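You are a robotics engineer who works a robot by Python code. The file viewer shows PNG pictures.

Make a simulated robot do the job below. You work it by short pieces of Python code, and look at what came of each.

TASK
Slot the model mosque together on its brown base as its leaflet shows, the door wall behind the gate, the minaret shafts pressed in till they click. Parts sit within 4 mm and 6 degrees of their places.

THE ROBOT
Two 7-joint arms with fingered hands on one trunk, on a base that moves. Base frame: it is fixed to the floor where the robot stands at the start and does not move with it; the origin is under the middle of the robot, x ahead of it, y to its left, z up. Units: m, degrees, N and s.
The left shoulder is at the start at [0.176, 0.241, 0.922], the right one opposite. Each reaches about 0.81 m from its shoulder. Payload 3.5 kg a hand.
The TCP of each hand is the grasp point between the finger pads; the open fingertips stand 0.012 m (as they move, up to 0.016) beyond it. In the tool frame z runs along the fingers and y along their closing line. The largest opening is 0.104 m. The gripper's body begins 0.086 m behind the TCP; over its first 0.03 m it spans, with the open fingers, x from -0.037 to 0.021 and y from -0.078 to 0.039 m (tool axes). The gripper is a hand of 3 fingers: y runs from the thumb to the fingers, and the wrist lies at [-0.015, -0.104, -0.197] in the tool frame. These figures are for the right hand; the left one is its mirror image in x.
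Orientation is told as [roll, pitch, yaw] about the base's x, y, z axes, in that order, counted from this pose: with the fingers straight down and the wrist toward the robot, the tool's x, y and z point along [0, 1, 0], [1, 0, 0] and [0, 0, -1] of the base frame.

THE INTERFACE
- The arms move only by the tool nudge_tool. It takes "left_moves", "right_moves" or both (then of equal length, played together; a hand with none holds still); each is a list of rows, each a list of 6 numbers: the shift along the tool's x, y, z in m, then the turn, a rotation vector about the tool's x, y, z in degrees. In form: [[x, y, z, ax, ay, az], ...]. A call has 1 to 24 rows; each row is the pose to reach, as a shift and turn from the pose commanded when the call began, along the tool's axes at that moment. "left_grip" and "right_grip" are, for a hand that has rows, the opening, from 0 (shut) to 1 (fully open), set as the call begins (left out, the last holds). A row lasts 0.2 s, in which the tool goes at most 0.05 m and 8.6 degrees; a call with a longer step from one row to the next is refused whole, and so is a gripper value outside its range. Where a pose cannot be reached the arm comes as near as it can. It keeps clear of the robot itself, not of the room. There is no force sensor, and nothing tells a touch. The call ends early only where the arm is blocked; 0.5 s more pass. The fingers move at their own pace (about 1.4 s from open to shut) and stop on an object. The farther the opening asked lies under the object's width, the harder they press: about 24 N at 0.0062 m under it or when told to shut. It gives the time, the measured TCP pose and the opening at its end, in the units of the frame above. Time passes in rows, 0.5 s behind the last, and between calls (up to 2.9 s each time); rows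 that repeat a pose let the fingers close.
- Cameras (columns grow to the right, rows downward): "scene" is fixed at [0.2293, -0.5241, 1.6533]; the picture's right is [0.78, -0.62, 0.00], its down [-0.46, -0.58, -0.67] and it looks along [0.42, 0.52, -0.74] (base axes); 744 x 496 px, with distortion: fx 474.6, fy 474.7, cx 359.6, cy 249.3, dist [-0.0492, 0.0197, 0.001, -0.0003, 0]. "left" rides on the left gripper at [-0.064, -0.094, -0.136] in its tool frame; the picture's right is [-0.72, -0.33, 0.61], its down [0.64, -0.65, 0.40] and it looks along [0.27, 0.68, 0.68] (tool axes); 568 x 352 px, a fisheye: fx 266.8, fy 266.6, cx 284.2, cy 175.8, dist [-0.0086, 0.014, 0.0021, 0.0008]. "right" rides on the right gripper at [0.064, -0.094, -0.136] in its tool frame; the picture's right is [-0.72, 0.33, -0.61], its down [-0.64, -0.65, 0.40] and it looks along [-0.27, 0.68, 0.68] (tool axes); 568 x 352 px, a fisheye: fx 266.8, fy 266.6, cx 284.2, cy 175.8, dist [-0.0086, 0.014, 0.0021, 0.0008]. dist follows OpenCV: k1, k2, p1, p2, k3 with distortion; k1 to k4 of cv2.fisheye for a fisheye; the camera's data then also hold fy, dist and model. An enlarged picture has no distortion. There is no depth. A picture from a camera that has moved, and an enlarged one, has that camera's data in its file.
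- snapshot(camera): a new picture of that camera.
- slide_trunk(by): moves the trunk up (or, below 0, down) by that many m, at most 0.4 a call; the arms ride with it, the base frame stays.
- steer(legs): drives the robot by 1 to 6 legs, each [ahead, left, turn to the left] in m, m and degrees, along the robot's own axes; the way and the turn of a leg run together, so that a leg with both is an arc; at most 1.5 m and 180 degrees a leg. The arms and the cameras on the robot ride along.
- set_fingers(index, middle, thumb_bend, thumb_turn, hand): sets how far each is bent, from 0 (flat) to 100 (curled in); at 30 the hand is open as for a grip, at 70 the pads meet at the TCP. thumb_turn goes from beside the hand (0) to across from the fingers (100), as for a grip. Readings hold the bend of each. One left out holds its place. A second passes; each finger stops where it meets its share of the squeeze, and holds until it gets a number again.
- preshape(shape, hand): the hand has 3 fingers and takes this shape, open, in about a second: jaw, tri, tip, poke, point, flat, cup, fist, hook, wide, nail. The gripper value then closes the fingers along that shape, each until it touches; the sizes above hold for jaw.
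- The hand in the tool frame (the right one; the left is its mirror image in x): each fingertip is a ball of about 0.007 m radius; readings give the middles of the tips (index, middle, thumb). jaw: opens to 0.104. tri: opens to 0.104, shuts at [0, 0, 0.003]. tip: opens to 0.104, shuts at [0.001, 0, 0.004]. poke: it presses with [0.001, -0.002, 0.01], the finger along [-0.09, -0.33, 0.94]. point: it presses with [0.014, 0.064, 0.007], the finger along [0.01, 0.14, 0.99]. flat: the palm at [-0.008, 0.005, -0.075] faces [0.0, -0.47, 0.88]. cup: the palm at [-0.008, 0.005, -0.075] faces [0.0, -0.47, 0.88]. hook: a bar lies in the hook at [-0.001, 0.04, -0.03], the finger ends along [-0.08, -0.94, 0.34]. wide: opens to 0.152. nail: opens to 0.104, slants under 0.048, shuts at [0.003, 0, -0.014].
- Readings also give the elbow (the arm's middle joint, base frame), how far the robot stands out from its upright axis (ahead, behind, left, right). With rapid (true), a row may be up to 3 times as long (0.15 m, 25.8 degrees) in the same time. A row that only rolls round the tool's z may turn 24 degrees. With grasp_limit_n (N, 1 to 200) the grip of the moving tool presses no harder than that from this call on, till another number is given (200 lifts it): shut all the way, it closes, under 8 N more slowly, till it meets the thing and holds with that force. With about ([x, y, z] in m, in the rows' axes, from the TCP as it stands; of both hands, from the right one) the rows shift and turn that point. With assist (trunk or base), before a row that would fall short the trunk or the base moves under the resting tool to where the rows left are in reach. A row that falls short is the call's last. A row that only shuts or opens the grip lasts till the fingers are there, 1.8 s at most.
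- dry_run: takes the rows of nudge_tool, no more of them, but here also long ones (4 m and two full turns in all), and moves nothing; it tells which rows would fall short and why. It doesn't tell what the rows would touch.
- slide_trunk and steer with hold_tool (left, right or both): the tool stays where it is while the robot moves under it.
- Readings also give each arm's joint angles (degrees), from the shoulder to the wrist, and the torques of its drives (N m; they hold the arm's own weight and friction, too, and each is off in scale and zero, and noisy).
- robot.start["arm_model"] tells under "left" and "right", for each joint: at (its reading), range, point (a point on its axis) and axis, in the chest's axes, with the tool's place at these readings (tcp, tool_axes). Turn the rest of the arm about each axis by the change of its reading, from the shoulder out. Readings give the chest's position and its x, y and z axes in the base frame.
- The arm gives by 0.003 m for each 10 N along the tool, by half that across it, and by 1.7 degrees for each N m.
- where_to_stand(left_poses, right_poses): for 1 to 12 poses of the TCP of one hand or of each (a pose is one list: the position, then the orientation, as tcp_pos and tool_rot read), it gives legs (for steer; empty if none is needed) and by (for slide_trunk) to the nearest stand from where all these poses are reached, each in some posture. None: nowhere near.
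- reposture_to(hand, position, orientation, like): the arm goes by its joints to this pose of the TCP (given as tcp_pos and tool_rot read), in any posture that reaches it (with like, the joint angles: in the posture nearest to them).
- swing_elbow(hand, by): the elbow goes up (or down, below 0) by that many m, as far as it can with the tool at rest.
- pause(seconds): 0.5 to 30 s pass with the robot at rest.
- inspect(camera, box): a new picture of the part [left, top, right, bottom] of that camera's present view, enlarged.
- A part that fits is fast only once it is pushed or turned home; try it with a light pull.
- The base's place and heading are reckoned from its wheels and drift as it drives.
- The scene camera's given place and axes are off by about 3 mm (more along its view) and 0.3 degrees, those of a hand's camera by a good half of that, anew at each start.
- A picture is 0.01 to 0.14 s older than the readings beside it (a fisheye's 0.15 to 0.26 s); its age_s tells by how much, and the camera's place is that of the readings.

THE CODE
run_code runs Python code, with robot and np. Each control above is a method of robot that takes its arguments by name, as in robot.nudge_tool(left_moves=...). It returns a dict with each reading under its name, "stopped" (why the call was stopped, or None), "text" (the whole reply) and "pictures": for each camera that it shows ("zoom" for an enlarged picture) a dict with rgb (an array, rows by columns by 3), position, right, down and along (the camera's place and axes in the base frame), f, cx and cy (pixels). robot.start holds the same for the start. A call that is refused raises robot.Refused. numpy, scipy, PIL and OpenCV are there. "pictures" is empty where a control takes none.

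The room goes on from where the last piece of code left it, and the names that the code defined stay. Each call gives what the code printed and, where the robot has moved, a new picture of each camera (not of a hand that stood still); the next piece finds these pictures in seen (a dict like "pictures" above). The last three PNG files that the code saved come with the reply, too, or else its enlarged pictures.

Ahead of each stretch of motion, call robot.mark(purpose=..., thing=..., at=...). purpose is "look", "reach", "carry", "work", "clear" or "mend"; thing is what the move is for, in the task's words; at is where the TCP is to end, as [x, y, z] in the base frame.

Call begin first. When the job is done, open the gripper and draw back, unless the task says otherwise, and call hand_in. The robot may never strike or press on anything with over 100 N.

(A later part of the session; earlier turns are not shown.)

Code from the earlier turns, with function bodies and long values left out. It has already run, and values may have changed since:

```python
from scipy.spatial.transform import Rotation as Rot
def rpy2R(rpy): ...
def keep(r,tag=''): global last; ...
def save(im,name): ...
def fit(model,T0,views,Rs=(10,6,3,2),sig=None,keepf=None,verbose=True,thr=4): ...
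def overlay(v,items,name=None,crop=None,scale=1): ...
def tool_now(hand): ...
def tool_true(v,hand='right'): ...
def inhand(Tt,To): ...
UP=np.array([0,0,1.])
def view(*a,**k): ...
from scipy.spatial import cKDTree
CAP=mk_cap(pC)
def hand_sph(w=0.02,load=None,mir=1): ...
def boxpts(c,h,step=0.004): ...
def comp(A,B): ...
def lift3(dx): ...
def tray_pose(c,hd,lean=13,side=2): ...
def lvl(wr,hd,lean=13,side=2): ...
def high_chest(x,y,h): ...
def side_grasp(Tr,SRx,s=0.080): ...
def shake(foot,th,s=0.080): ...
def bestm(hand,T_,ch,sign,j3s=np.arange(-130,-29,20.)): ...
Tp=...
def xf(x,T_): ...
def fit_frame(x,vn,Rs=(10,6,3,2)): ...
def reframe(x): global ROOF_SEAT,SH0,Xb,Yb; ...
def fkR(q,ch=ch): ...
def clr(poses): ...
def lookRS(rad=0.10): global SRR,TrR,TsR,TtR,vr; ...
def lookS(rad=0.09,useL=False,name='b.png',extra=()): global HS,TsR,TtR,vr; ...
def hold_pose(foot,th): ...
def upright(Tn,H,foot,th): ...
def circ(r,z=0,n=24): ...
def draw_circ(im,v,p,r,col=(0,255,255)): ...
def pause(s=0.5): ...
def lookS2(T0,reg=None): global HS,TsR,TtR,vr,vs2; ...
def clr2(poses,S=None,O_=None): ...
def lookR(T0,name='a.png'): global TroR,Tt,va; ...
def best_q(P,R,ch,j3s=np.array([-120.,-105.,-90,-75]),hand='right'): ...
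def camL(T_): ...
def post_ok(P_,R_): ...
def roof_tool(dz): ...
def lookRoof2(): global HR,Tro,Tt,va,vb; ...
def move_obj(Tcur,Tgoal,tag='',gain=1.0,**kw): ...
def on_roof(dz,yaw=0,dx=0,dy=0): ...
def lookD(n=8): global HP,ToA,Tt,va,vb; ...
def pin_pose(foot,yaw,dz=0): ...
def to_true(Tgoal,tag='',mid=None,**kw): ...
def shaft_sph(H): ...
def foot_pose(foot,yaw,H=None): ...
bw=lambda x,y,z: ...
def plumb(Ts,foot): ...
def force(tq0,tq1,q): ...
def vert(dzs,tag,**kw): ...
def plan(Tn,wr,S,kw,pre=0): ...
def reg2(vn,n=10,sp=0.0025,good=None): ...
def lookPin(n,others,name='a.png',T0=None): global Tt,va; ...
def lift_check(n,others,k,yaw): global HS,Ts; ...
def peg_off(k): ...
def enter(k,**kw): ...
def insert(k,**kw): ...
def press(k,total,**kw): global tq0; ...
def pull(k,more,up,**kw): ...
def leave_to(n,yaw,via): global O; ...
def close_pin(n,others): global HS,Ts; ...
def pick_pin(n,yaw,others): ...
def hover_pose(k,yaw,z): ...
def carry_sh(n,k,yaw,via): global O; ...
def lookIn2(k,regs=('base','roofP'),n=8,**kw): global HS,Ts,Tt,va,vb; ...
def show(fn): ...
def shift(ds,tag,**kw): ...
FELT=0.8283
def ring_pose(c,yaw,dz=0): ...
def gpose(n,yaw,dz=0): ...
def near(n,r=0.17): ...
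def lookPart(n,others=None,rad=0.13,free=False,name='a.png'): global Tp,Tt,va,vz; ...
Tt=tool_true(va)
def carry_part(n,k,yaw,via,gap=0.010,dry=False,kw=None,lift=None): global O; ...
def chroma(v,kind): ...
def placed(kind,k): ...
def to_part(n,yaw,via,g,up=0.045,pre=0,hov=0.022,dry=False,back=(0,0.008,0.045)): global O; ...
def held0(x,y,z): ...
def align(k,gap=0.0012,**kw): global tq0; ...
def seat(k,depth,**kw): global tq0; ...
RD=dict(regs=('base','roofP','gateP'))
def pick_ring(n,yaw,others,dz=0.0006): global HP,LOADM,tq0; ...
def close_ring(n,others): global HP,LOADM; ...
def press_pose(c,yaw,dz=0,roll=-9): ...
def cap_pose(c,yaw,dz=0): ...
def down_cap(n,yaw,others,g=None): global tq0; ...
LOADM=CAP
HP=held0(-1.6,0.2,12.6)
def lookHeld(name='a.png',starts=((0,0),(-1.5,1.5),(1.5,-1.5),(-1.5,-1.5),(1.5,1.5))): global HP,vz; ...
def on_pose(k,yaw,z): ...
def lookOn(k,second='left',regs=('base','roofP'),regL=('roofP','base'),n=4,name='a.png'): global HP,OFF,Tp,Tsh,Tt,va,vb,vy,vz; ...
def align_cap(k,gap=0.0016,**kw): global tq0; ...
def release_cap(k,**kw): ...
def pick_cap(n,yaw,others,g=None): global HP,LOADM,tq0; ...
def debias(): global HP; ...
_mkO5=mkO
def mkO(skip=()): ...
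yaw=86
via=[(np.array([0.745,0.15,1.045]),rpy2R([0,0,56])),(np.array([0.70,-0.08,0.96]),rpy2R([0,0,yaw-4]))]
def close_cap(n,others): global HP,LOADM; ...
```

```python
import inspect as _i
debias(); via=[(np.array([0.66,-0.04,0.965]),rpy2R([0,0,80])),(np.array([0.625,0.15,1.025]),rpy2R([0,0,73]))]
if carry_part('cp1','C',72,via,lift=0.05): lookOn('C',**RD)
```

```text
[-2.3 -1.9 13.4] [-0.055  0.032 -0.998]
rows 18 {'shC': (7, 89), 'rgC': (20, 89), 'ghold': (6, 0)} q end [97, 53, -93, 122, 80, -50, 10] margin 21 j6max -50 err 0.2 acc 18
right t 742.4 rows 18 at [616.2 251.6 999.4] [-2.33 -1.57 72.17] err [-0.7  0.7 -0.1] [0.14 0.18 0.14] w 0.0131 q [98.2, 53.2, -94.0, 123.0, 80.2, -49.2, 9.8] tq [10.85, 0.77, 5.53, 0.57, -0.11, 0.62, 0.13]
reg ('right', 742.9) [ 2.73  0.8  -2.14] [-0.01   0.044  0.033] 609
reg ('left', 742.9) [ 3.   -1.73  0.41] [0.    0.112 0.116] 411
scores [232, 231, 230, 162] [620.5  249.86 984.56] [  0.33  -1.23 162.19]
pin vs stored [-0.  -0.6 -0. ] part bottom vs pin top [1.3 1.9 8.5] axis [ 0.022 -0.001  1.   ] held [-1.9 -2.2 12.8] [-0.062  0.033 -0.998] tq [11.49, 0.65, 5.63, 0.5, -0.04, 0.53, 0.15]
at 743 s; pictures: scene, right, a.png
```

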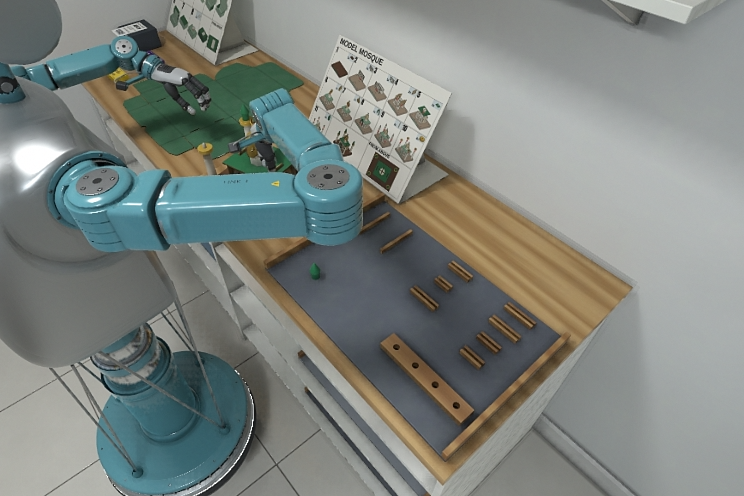

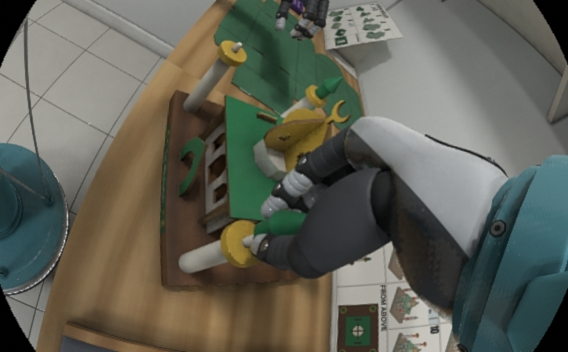

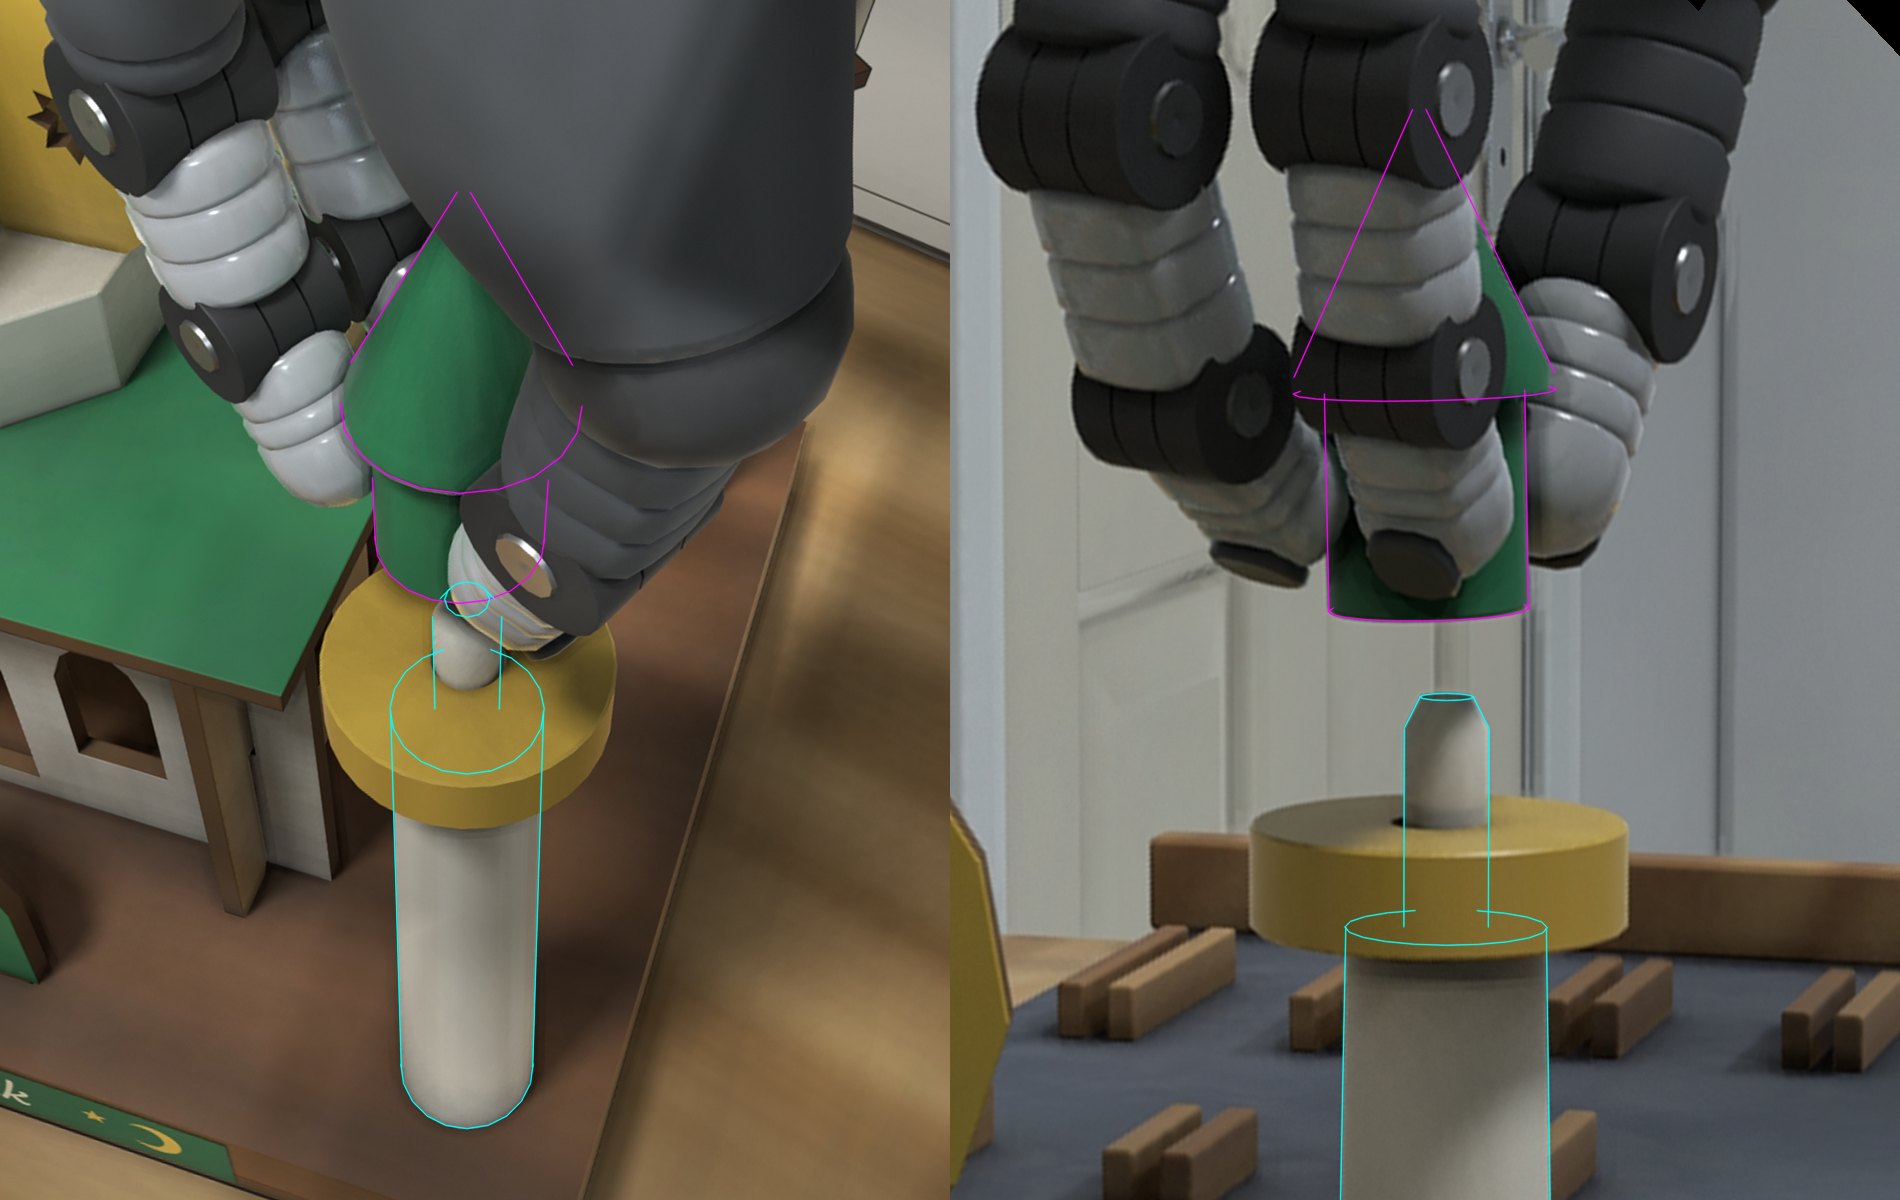

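```python
ok=align('C',gap=0.0015,**RD);print(ok)
if ok: seat('C',0.0116,**RD)
```

```text
align C t 743.8 tcp [0.616, 0.2478, 0.9936] tips [[0.0064, 0.0116, 0.0037], [-0.0114, 0.0128, 0.0043], [0.0015, -0.0152, 0.0034]] force [ 0.7  1.4 -2. ]
reg ('right', 744.3) [ 2.13  2.34 -2.52] [0.073 0.099 0.066] 602
reg ('left', 744.3) [ 3.04 -1.77  0.36] [0.005 0.119 0.112] 411
scores [232, 229, 229, 229] [619.   247.68 977.98] [  0.36  -1.37 162.24]
pin vs stored [-0.1 -0.5 -0.1] part bottom vs pin top [-0.2 -0.4  1.9] axis [ 0.025 -0.001  1.   ] held [-1.8 -2.4 12.6] [-0.065  0.034 -0.997] tq [11.12, 0.04, 5.72, 0.41, -0.05, 0.54, 0.16]
True
seat C t 745.6 tcp [0.6177, 0.2482, 0.9806] tips [[0.0064, 0.0116, 0.0037], [-0.0114, 0.0128, 0.0043], [0.0015, -0.0152, 0.0034]] force [ 0.2  0.6 -1.2]
reg ('right', 746.1) [ 1.22  0.67 -0.45] [0.064 0.091 0.107] 580
reg ('left', 746.1) [ 3.   -1.6   0.49] [0.013 0.106 0.107] 402
scores [226, 226, 225, 195] [619.32 247.66 964.55] [  0.58  -1.88 162.31]
pin vs stored [-0.2 -0.5 -0.3] part bottom vs pin top [  0.2  -0.4 -11.3] axis [ 0.034 -0.     0.999] held [-1.7 -2.4 12.6] [-0.074  0.037 -0.997] tq [11.05, 0.55, 5.4, 0.7, -0.03, 0.51, 0.14]
at 746 s; pictures: scene, right, a.png
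```

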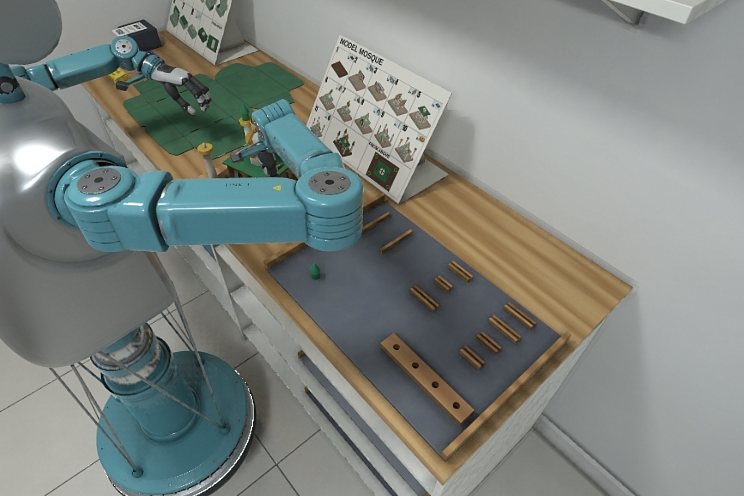

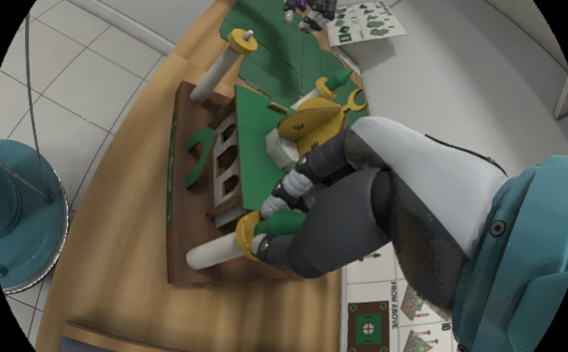

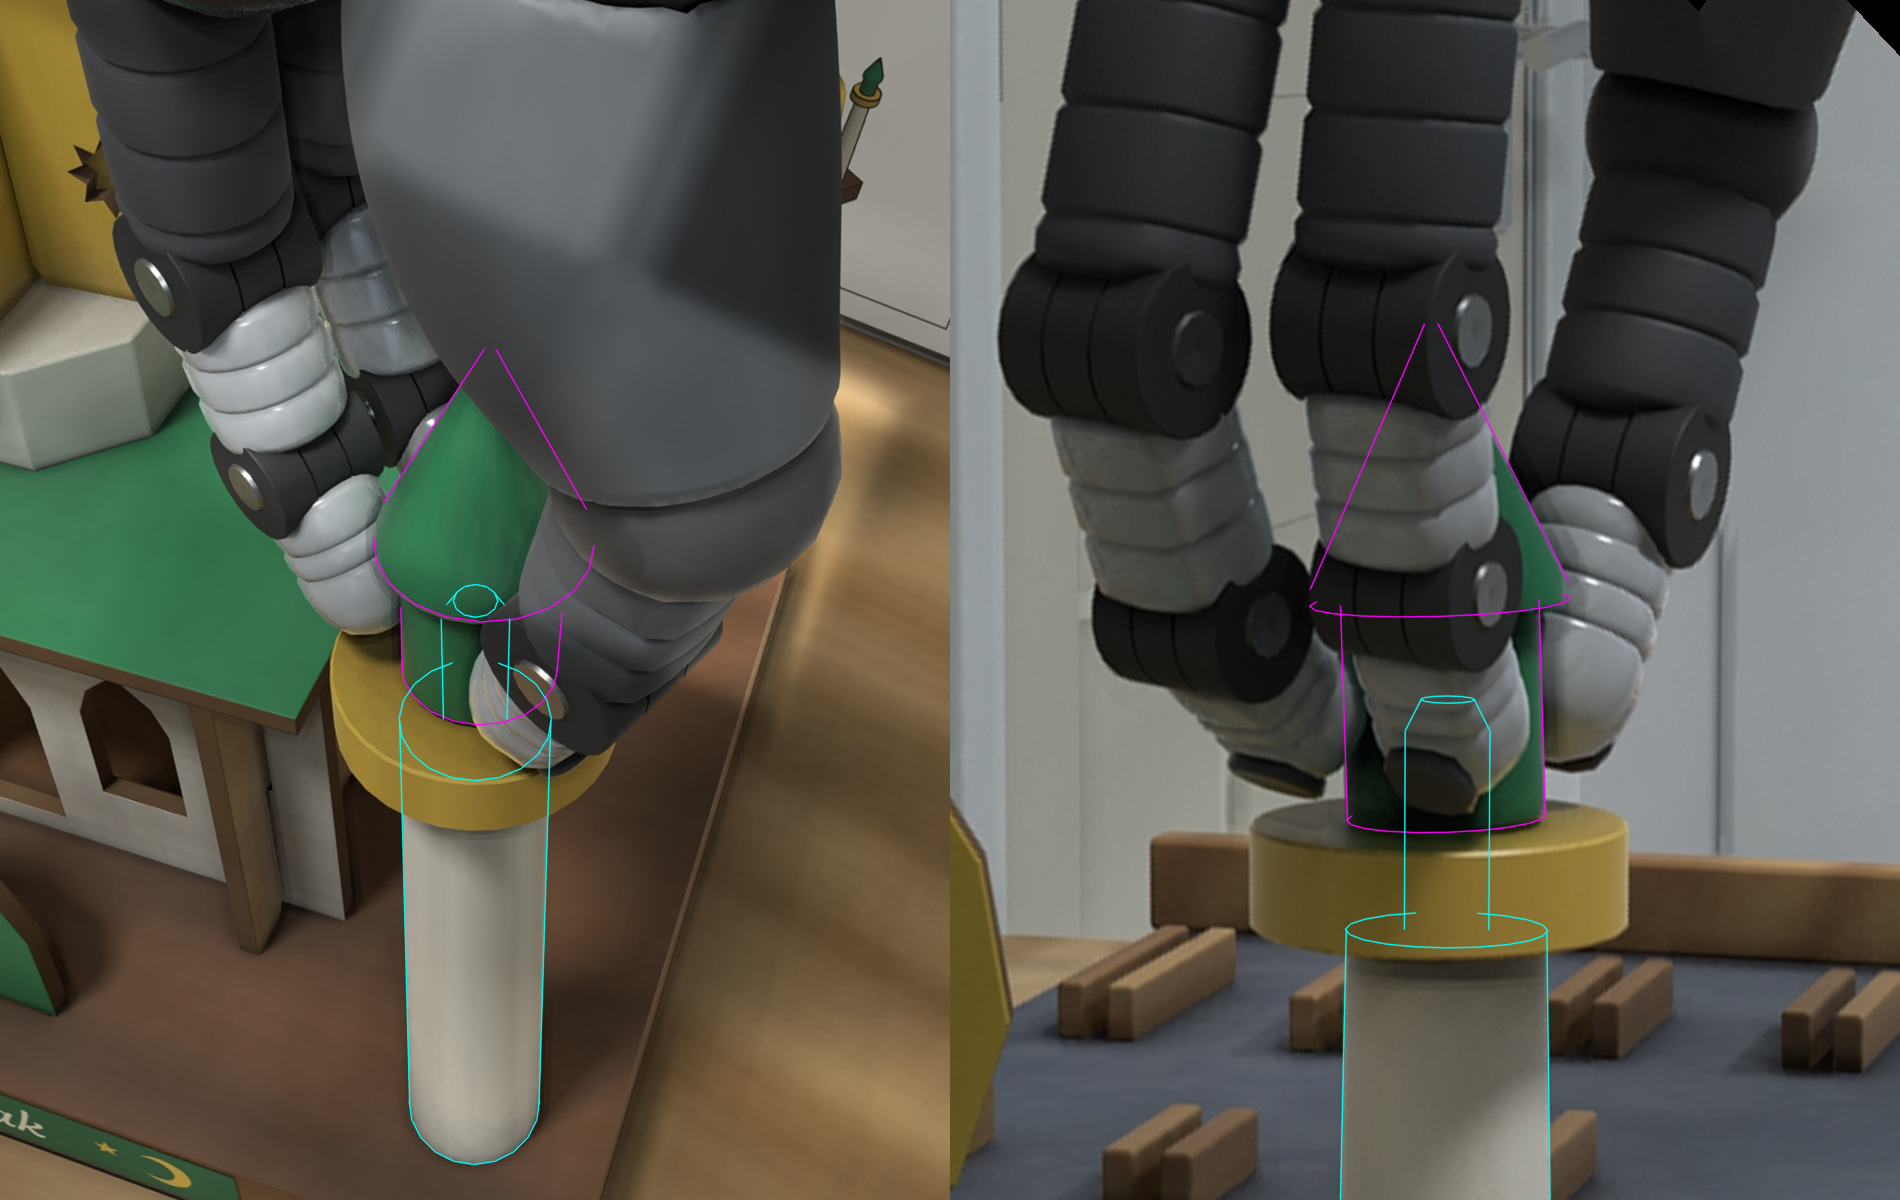

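```python
release_cap('C',**RD)
via=[(np.array([0.600,0.16,1.035]),rpy2R([0,0,66]))]
to_part('cp2',60,via,0.38,up=0.082,hov=0.038,back=(0,0.005,0.04),dry=True)
```

```text
t 747.6 w 0.0396 [55.0, 55.0, 55.0, 100.0] [[0.0057, 0.0269, 0.0042], [-0.011, 0.0267, 0.0044], [0.0014, -0.0282, 0.0035]] [0.6177, 0.2481, 0.9807] [-2.5, -1.5, 72.2]
reg ('right', 747.6) [ 0.82  0.97 -0.39] [0.018 0.049 0.063] 532
reg ('left', 747.6) [ 3.04 -1.73  0.39] [0.001 0.101 0.111] 406
scores [306, 306, 305, 305] [619.37 247.94 964.17] [ -0.34  -0.41 162.2 ]
pin vs stored [-0.2 -0.3 -0.4] part bottom vs pin top [  0.3  -0.3 -11.6] axis [ 0.005 -0.008  1.   ] held [-1.7 -2.1 13.2] [-0.05   0.02  -0.999] tq [11.06, 0.3, 5.81, 0.64, -0.06, 0.55, 0.14]
rows 13 {'house': (43, 0), 'cp2': (17, 89), 'roof': (43, 0), 'shC': (15, 0), 'rgC': (7, 0), 'cpC': (7, 6)} q end [85, 88, -106, 125, 83, -31, -17] margin 12 j6max -31 err 0.1 acc 23
not run {'rgC': (7, 0), 'cpC': (7, 6)}
at 748 s; pictures: scene, right, a.png
```

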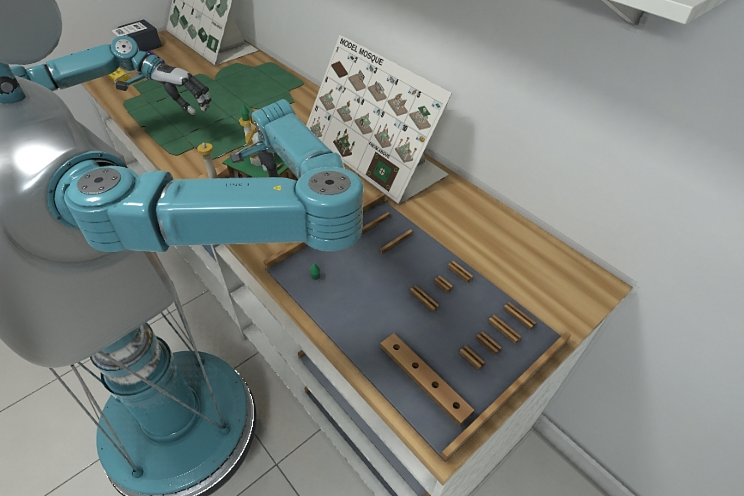

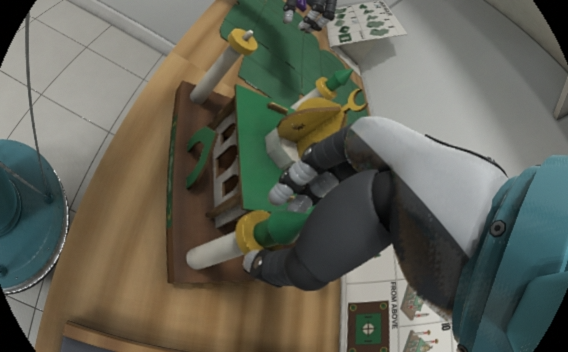

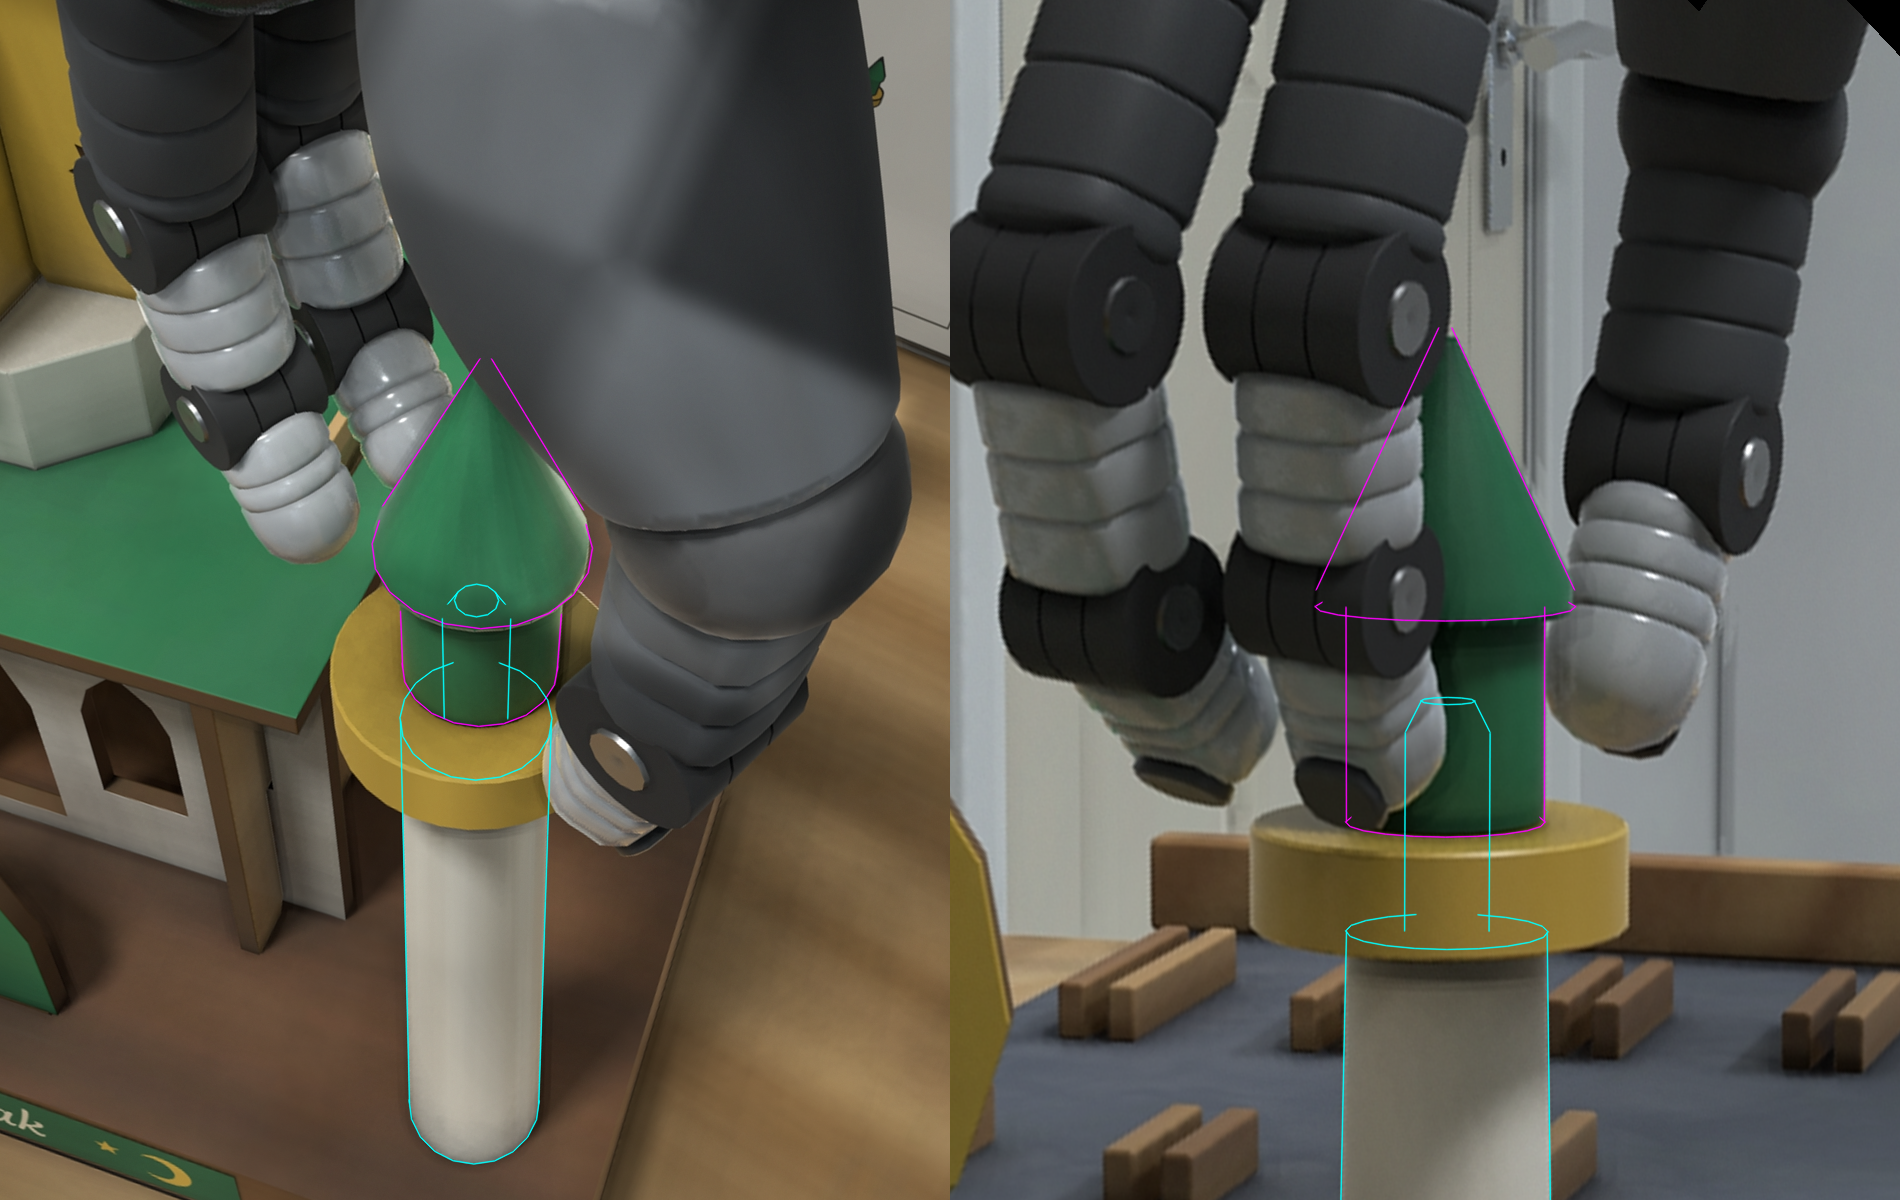

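```python
if to_part('cp2',60,via,0.38,up=0.082,hov=0.038,back=(0,0.005,0.04)): lookPart('cp2',others=['cp2'],rad=0.16)
```

```text
rows 13 {'house': (43, 0), 'cp2': (17, 89), 'roof': (43, 0), 'shC': (15, 0), 'rgC': (7, 0), 'cpC': (7, 6)} q end [85, 88, -106, 125, 83, -31, -17] margin 12 j6max -31 err 0.1 acc 23
right t 750.6 rows 13 at [579.5  47.8 881.9] [ 0.12 -0.09 60.06] err [-0.3 -1.5  1.9] [0.14 0.05 0.06] w 0.0401 q [78.8, 87.9, -100.9, 124.2, 84.6, -30.8, -18.9] tq [5.91, 3.7, 4.65, 1.91, 0.09, 0.47, 0.18]
reg ('right', 751.1) [ 0.14  0.26 -2.1 ] [-0.002  0.     0.001] 35
scores [107, 107, 107, 107, 107, 107] [579.64  48.12 828.94] [-0.   -0.   -1.35]
in tool [ 0.   0.1 50.7] off [-0.3 -0.1  0.6] axis [-0.  0.  1.] tool [579.7  47.9 879.7] [ 0.12 -0.09 60.04]
at 751 s; pictures: scene, right, a.png
```

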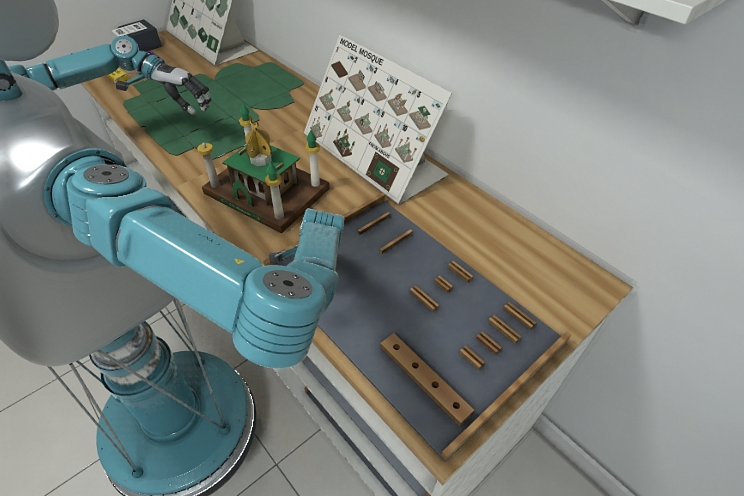

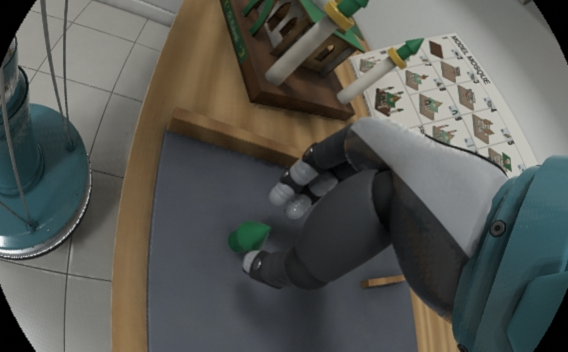

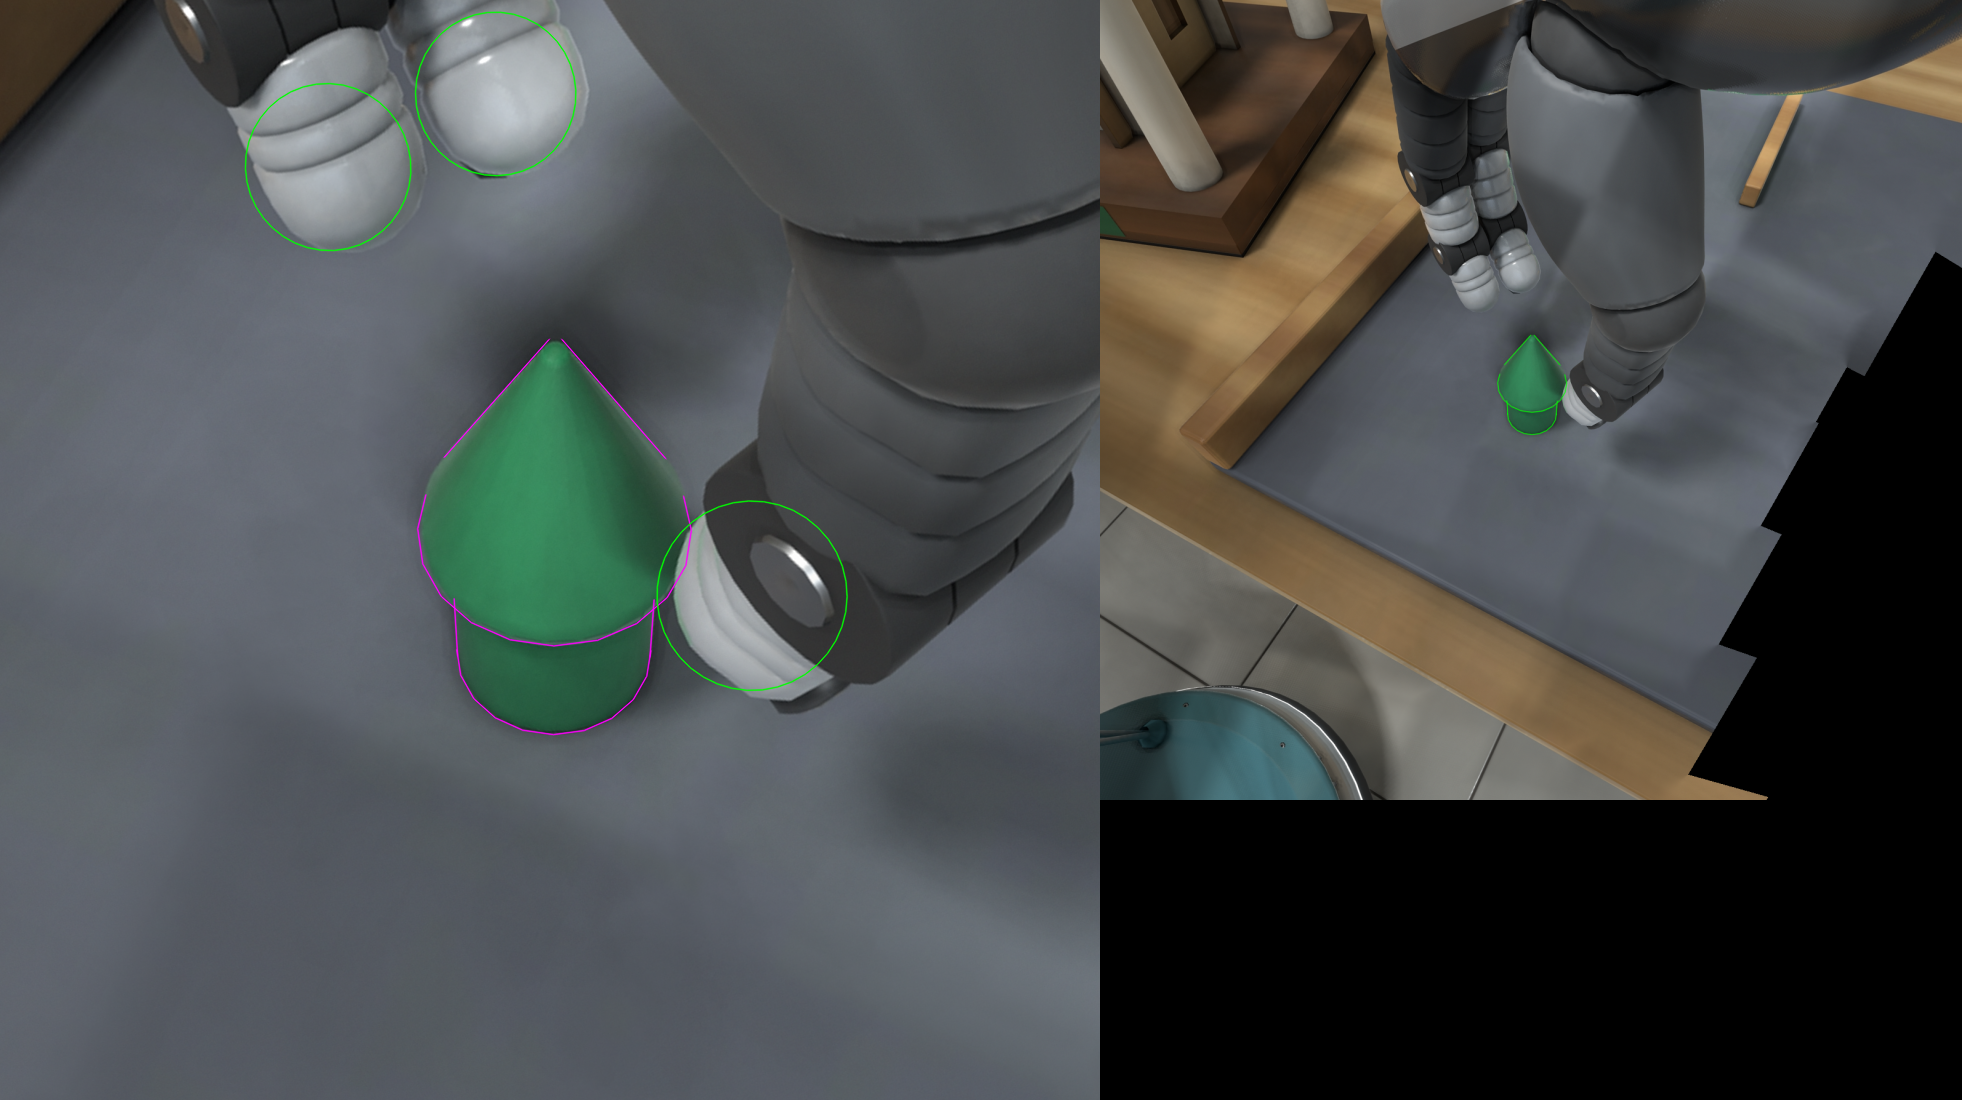

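```python
print(pick_cap('cp2',60,['cp2'],g=0.34))
```

```text
right t 752.5 rows 6 at [578.9  50.7 843.2] [-0.19 -0.09 60.05] err [-0.5  1.8 -0.3] [-0.02 -0.21  0.05] w 0.0362 q [74.2, 84.0, -103.4, 120.5, 78.5, -24.5, -16.3] tq [5.68, 3.68, 4.39, 2.16, 0.07, 0.55, 0.19]
reg ('right', 753.0) [ 0.4  -0.37 -1.86] [-0.003  0.008 -0.002] 39
scores [101, 101, 101, 101, 101, 101] [579.46  47.96 829.14] [ 0.   -0.   -1.35]
in tool [-1.3 -1.9 12.3] off [-0.5 -0.3  0.8] axis [-0. -0.  1.] tool [579.2  50.3 841.4] [-0.21 -0.07 60.08]
trim [-0.7 -1.1 -0. ]
754.6 [[0.0066, 0.0133, 0.0034], [-0.011, 0.0147, 0.004], [0.0005, -0.0143, 0.0035]] 0.0145
scores [121, 120, 111, 111, 80] held [-4.7  2.6 17.7] axis [ 0.054  0.03  -0.998] [[0.0066, 0.0133, 0.0034], [-0.011, 0.0147, 0.004], [0.0005, -0.0143, 0.0035]]
True
at 755 s; pictures: scene, right, a.png
```

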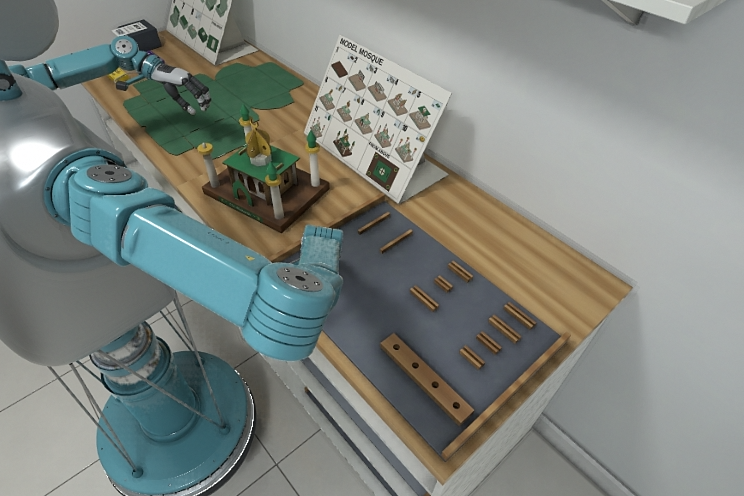

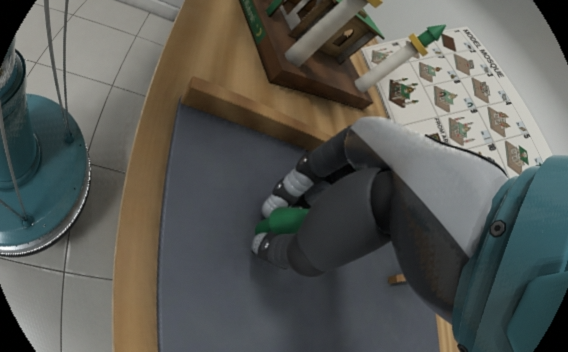

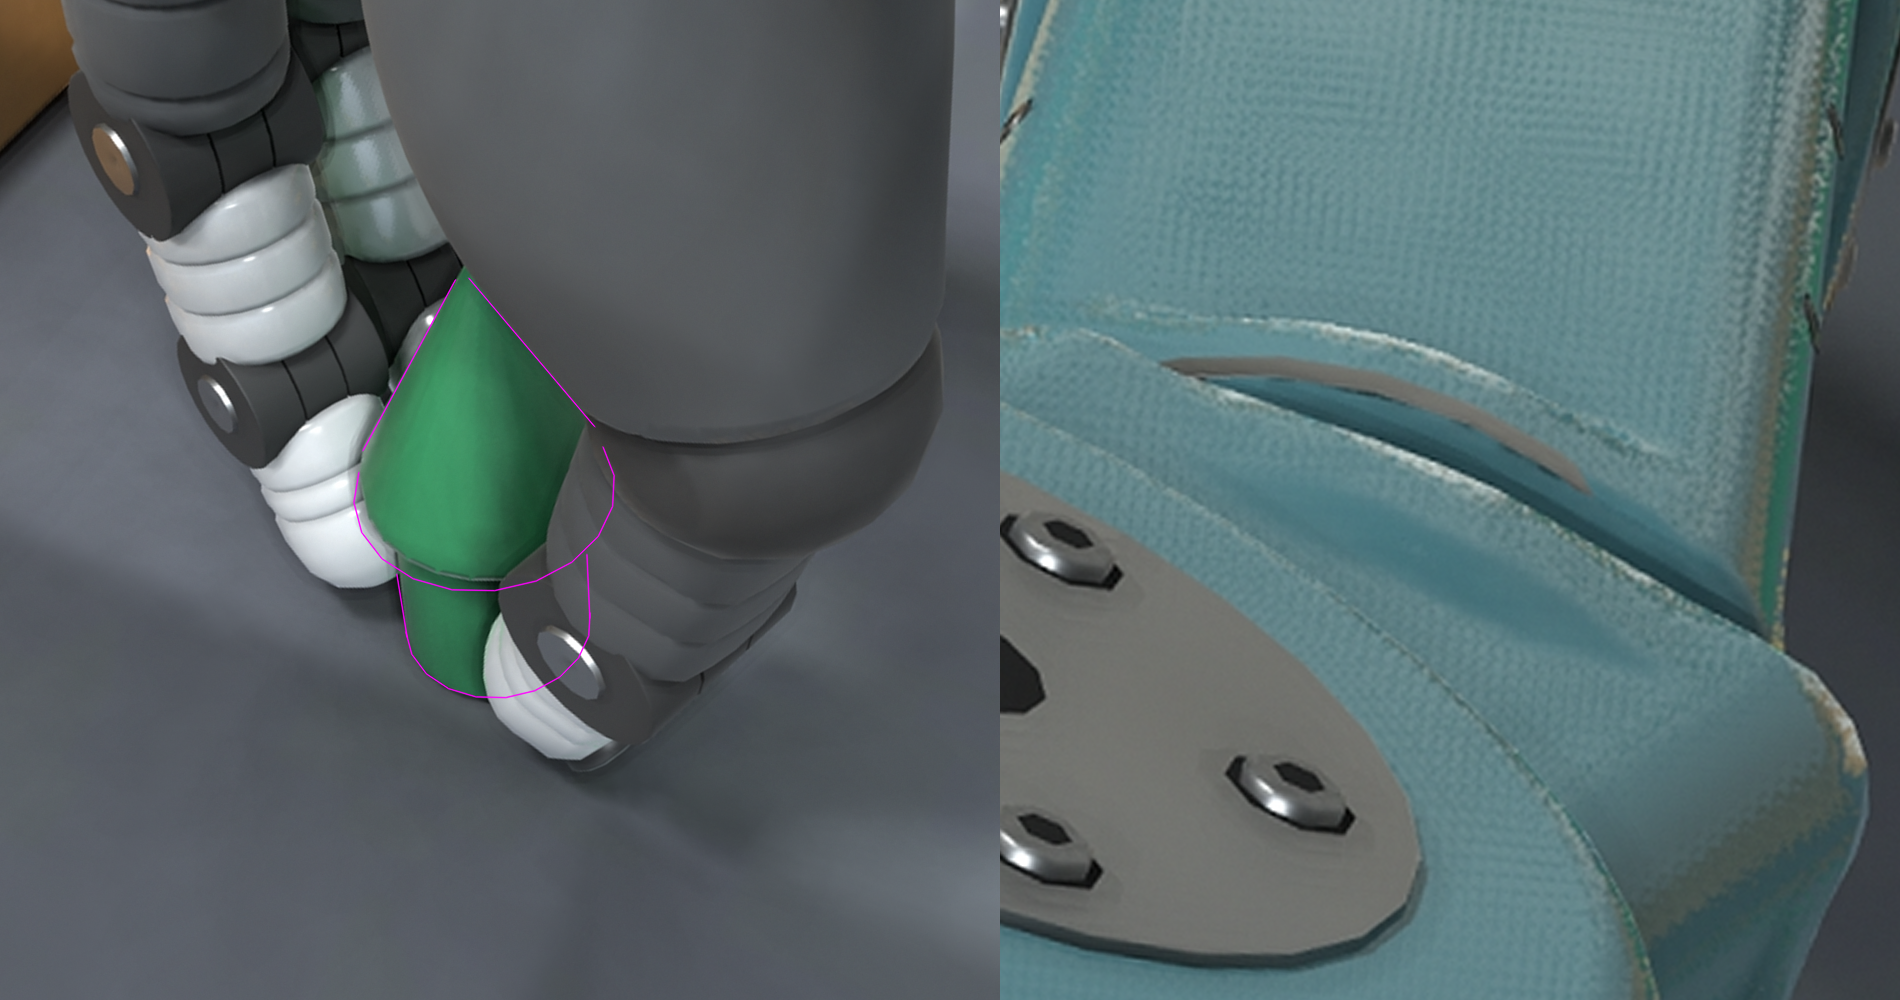

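```python
Tn=tool_now('right');vz=view('right',Tn[0]+[0,0,0.005],0.045,W=1000,H=1000,up=UP);vz['occ']=False
Tt=tool_true(vz)
T0=comp(Tt,held0(-1.8,-0.8,12.5))
Tp=fit(CAP,T0,[vz,chroma(vz,'g')],Rs=(10,5,3,2),sig=(0.7,0.7,0.3,1,1,0.01),verbose=False)
H2=inhand(Tt,Tp);print(np.round(H2[0]*1000,1),np.round(H2[1][:,2],3))
save(overlay(vz,[(CAP,Tp,(255,0,255)),(CAP,T0,(0,255,255))]),'a.png')
```

```text
[-2.6 -0.9 12.5] [ 0.017  0.041 -0.999]
at 755 s; pictures: a.png
```

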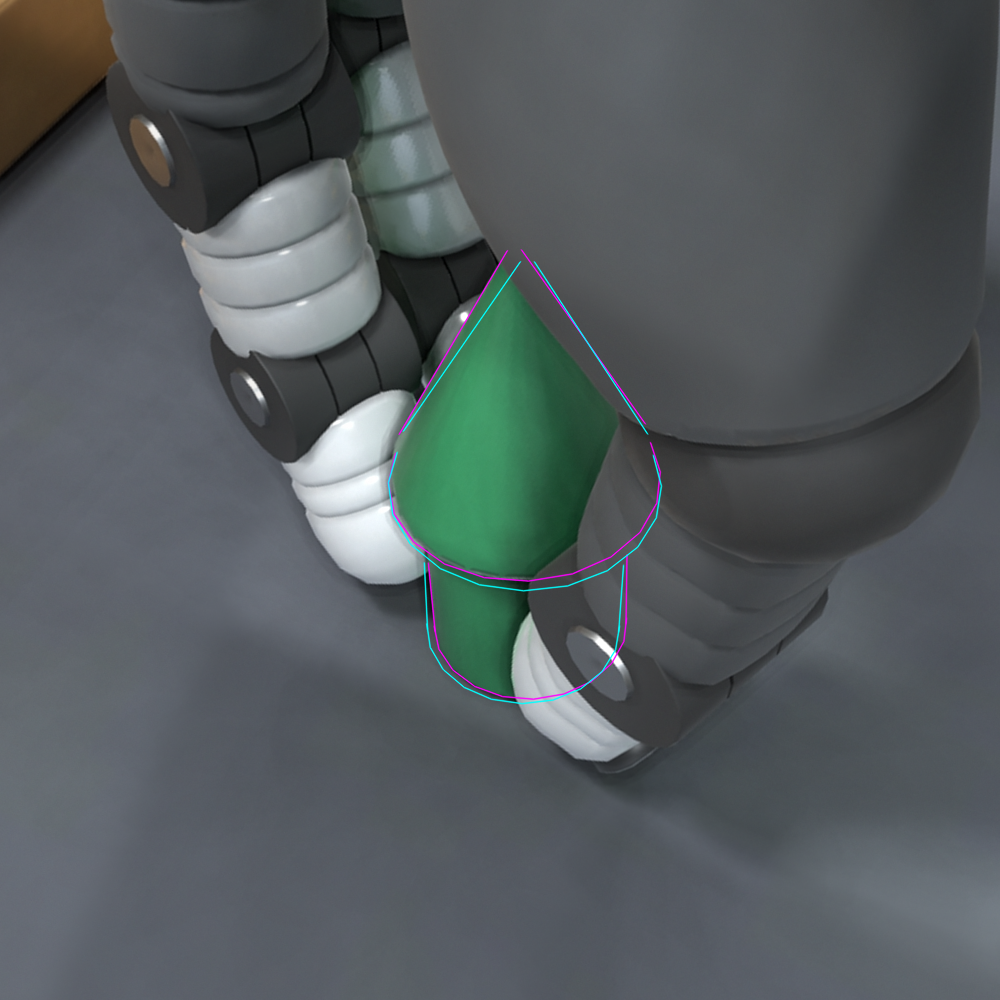

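```python
HP=(np.array([-0.0025,-0.0008,0.0130]),H2[1])
HP=(HP[0],Rot.from_rotvec([0.0,0.012,0]).as_matrix()@HP[1]);print(np.round(HP[1][:,2],3))
for via in ([(np.array([0.578,0.125,1.015]),rpy2R([0,0,56])),(np.array([0.580,0.25,1.075]),rpy2R([0,0,54])),(np.array([0.560,0.385,1.06]),rpy2R([0,0,63]))],
            [(np.array([0.582,0.12,1.015]),rpy2R([0,0,60])),(np.array([0.590,0.25,1.075]),rpy2R([0,0,62])),(np.array([0.562,0.385,1.06]),rpy2R([0,0,65]))],
            [(np.array([0.582,0.12,1.015]),rpy2R([0,0,63])),(np.array([0.590,0.25,1.075]),rpy2R([0,0,68])),(np.array([0.562,0.385,1.06]),rpy2R([0,0,68]))]):
    carry_part('cp2','D',66,via,lift=0.05,dry=True)
```

```text
[ 0.005  0.041 -0.999]
rows 19 {'shD': (6, 89), 'rgD': (20, 89)} q end [94, 13, -91, 109, 59, -61, 48] margin 6 j6max -26 err 0.2 acc 15
not run {}
rows 19 {'shD': (6, 89), 'rgD': (20, 89), 'cpC': (43, 45)} q end [94, 13, -92, 109, 59, -60, 48] margin 9 j6max -26 err 0.1 acc 15
not run {}
rows 19 {'shD': (6, 89), 'rgD': (20, 89), 'cpC': (43, 45)} q end [95, 13, -92, 109, 60, -60, 48] margin 10 j6max -26 err 0.1 acc 15
not run {}
at 755 s; pictures: none, as the robot has not moved
```

```python
if carry_part('cp2','D',66,via,lift=0.05): lookOn('D',**RD)
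```

```text
rows 19 {'shD': (6, 89), 'rgD': (20, 89), 'cpC': (43, 45)} q end [95, 13, -92, 109, 60, -60, 48] margin 10 j6max -26 err 0.1 acc 15
right t 759.3 rows 19 at [555.6 459.7 997.2] [ 0.39 -1.67 65.78] err [ 1.3  0.4 -2. ] [-0.11  0.21 -0.22] w 0.0145 q [98.3, 12.2, -95.2, 108.7, 61.1, -56.8, 50.2] tq [13.23, 0.81, 6.15, 0.32, -0.37, 0.43, 0.15]
reg ('right', 759.8) [ 0.98  0.11 -0.68] [0.191 0.03  0.071] 439
reg ('left', 759.8) [ 3.13 -0.6   0.56] [-0.017  0.086  0.042] 563
scores [273, 272, 272, 272] [559.07 458.81 983.63] [  1.61  -0.68 155.86]
pin vs stored [-0.1  0.   0.1] part bottom vs pin top [2.8 0.8 7.4] axis [0.022 0.021 1.   ] held [-3.  -0.7 12.9] [-0.004  0.06  -0.998] tq [12.72, 0.01, 6.12, 0.28, -0.3, 0.39, 0.13]
at 760 s; pictures: scene, right, a.png
```

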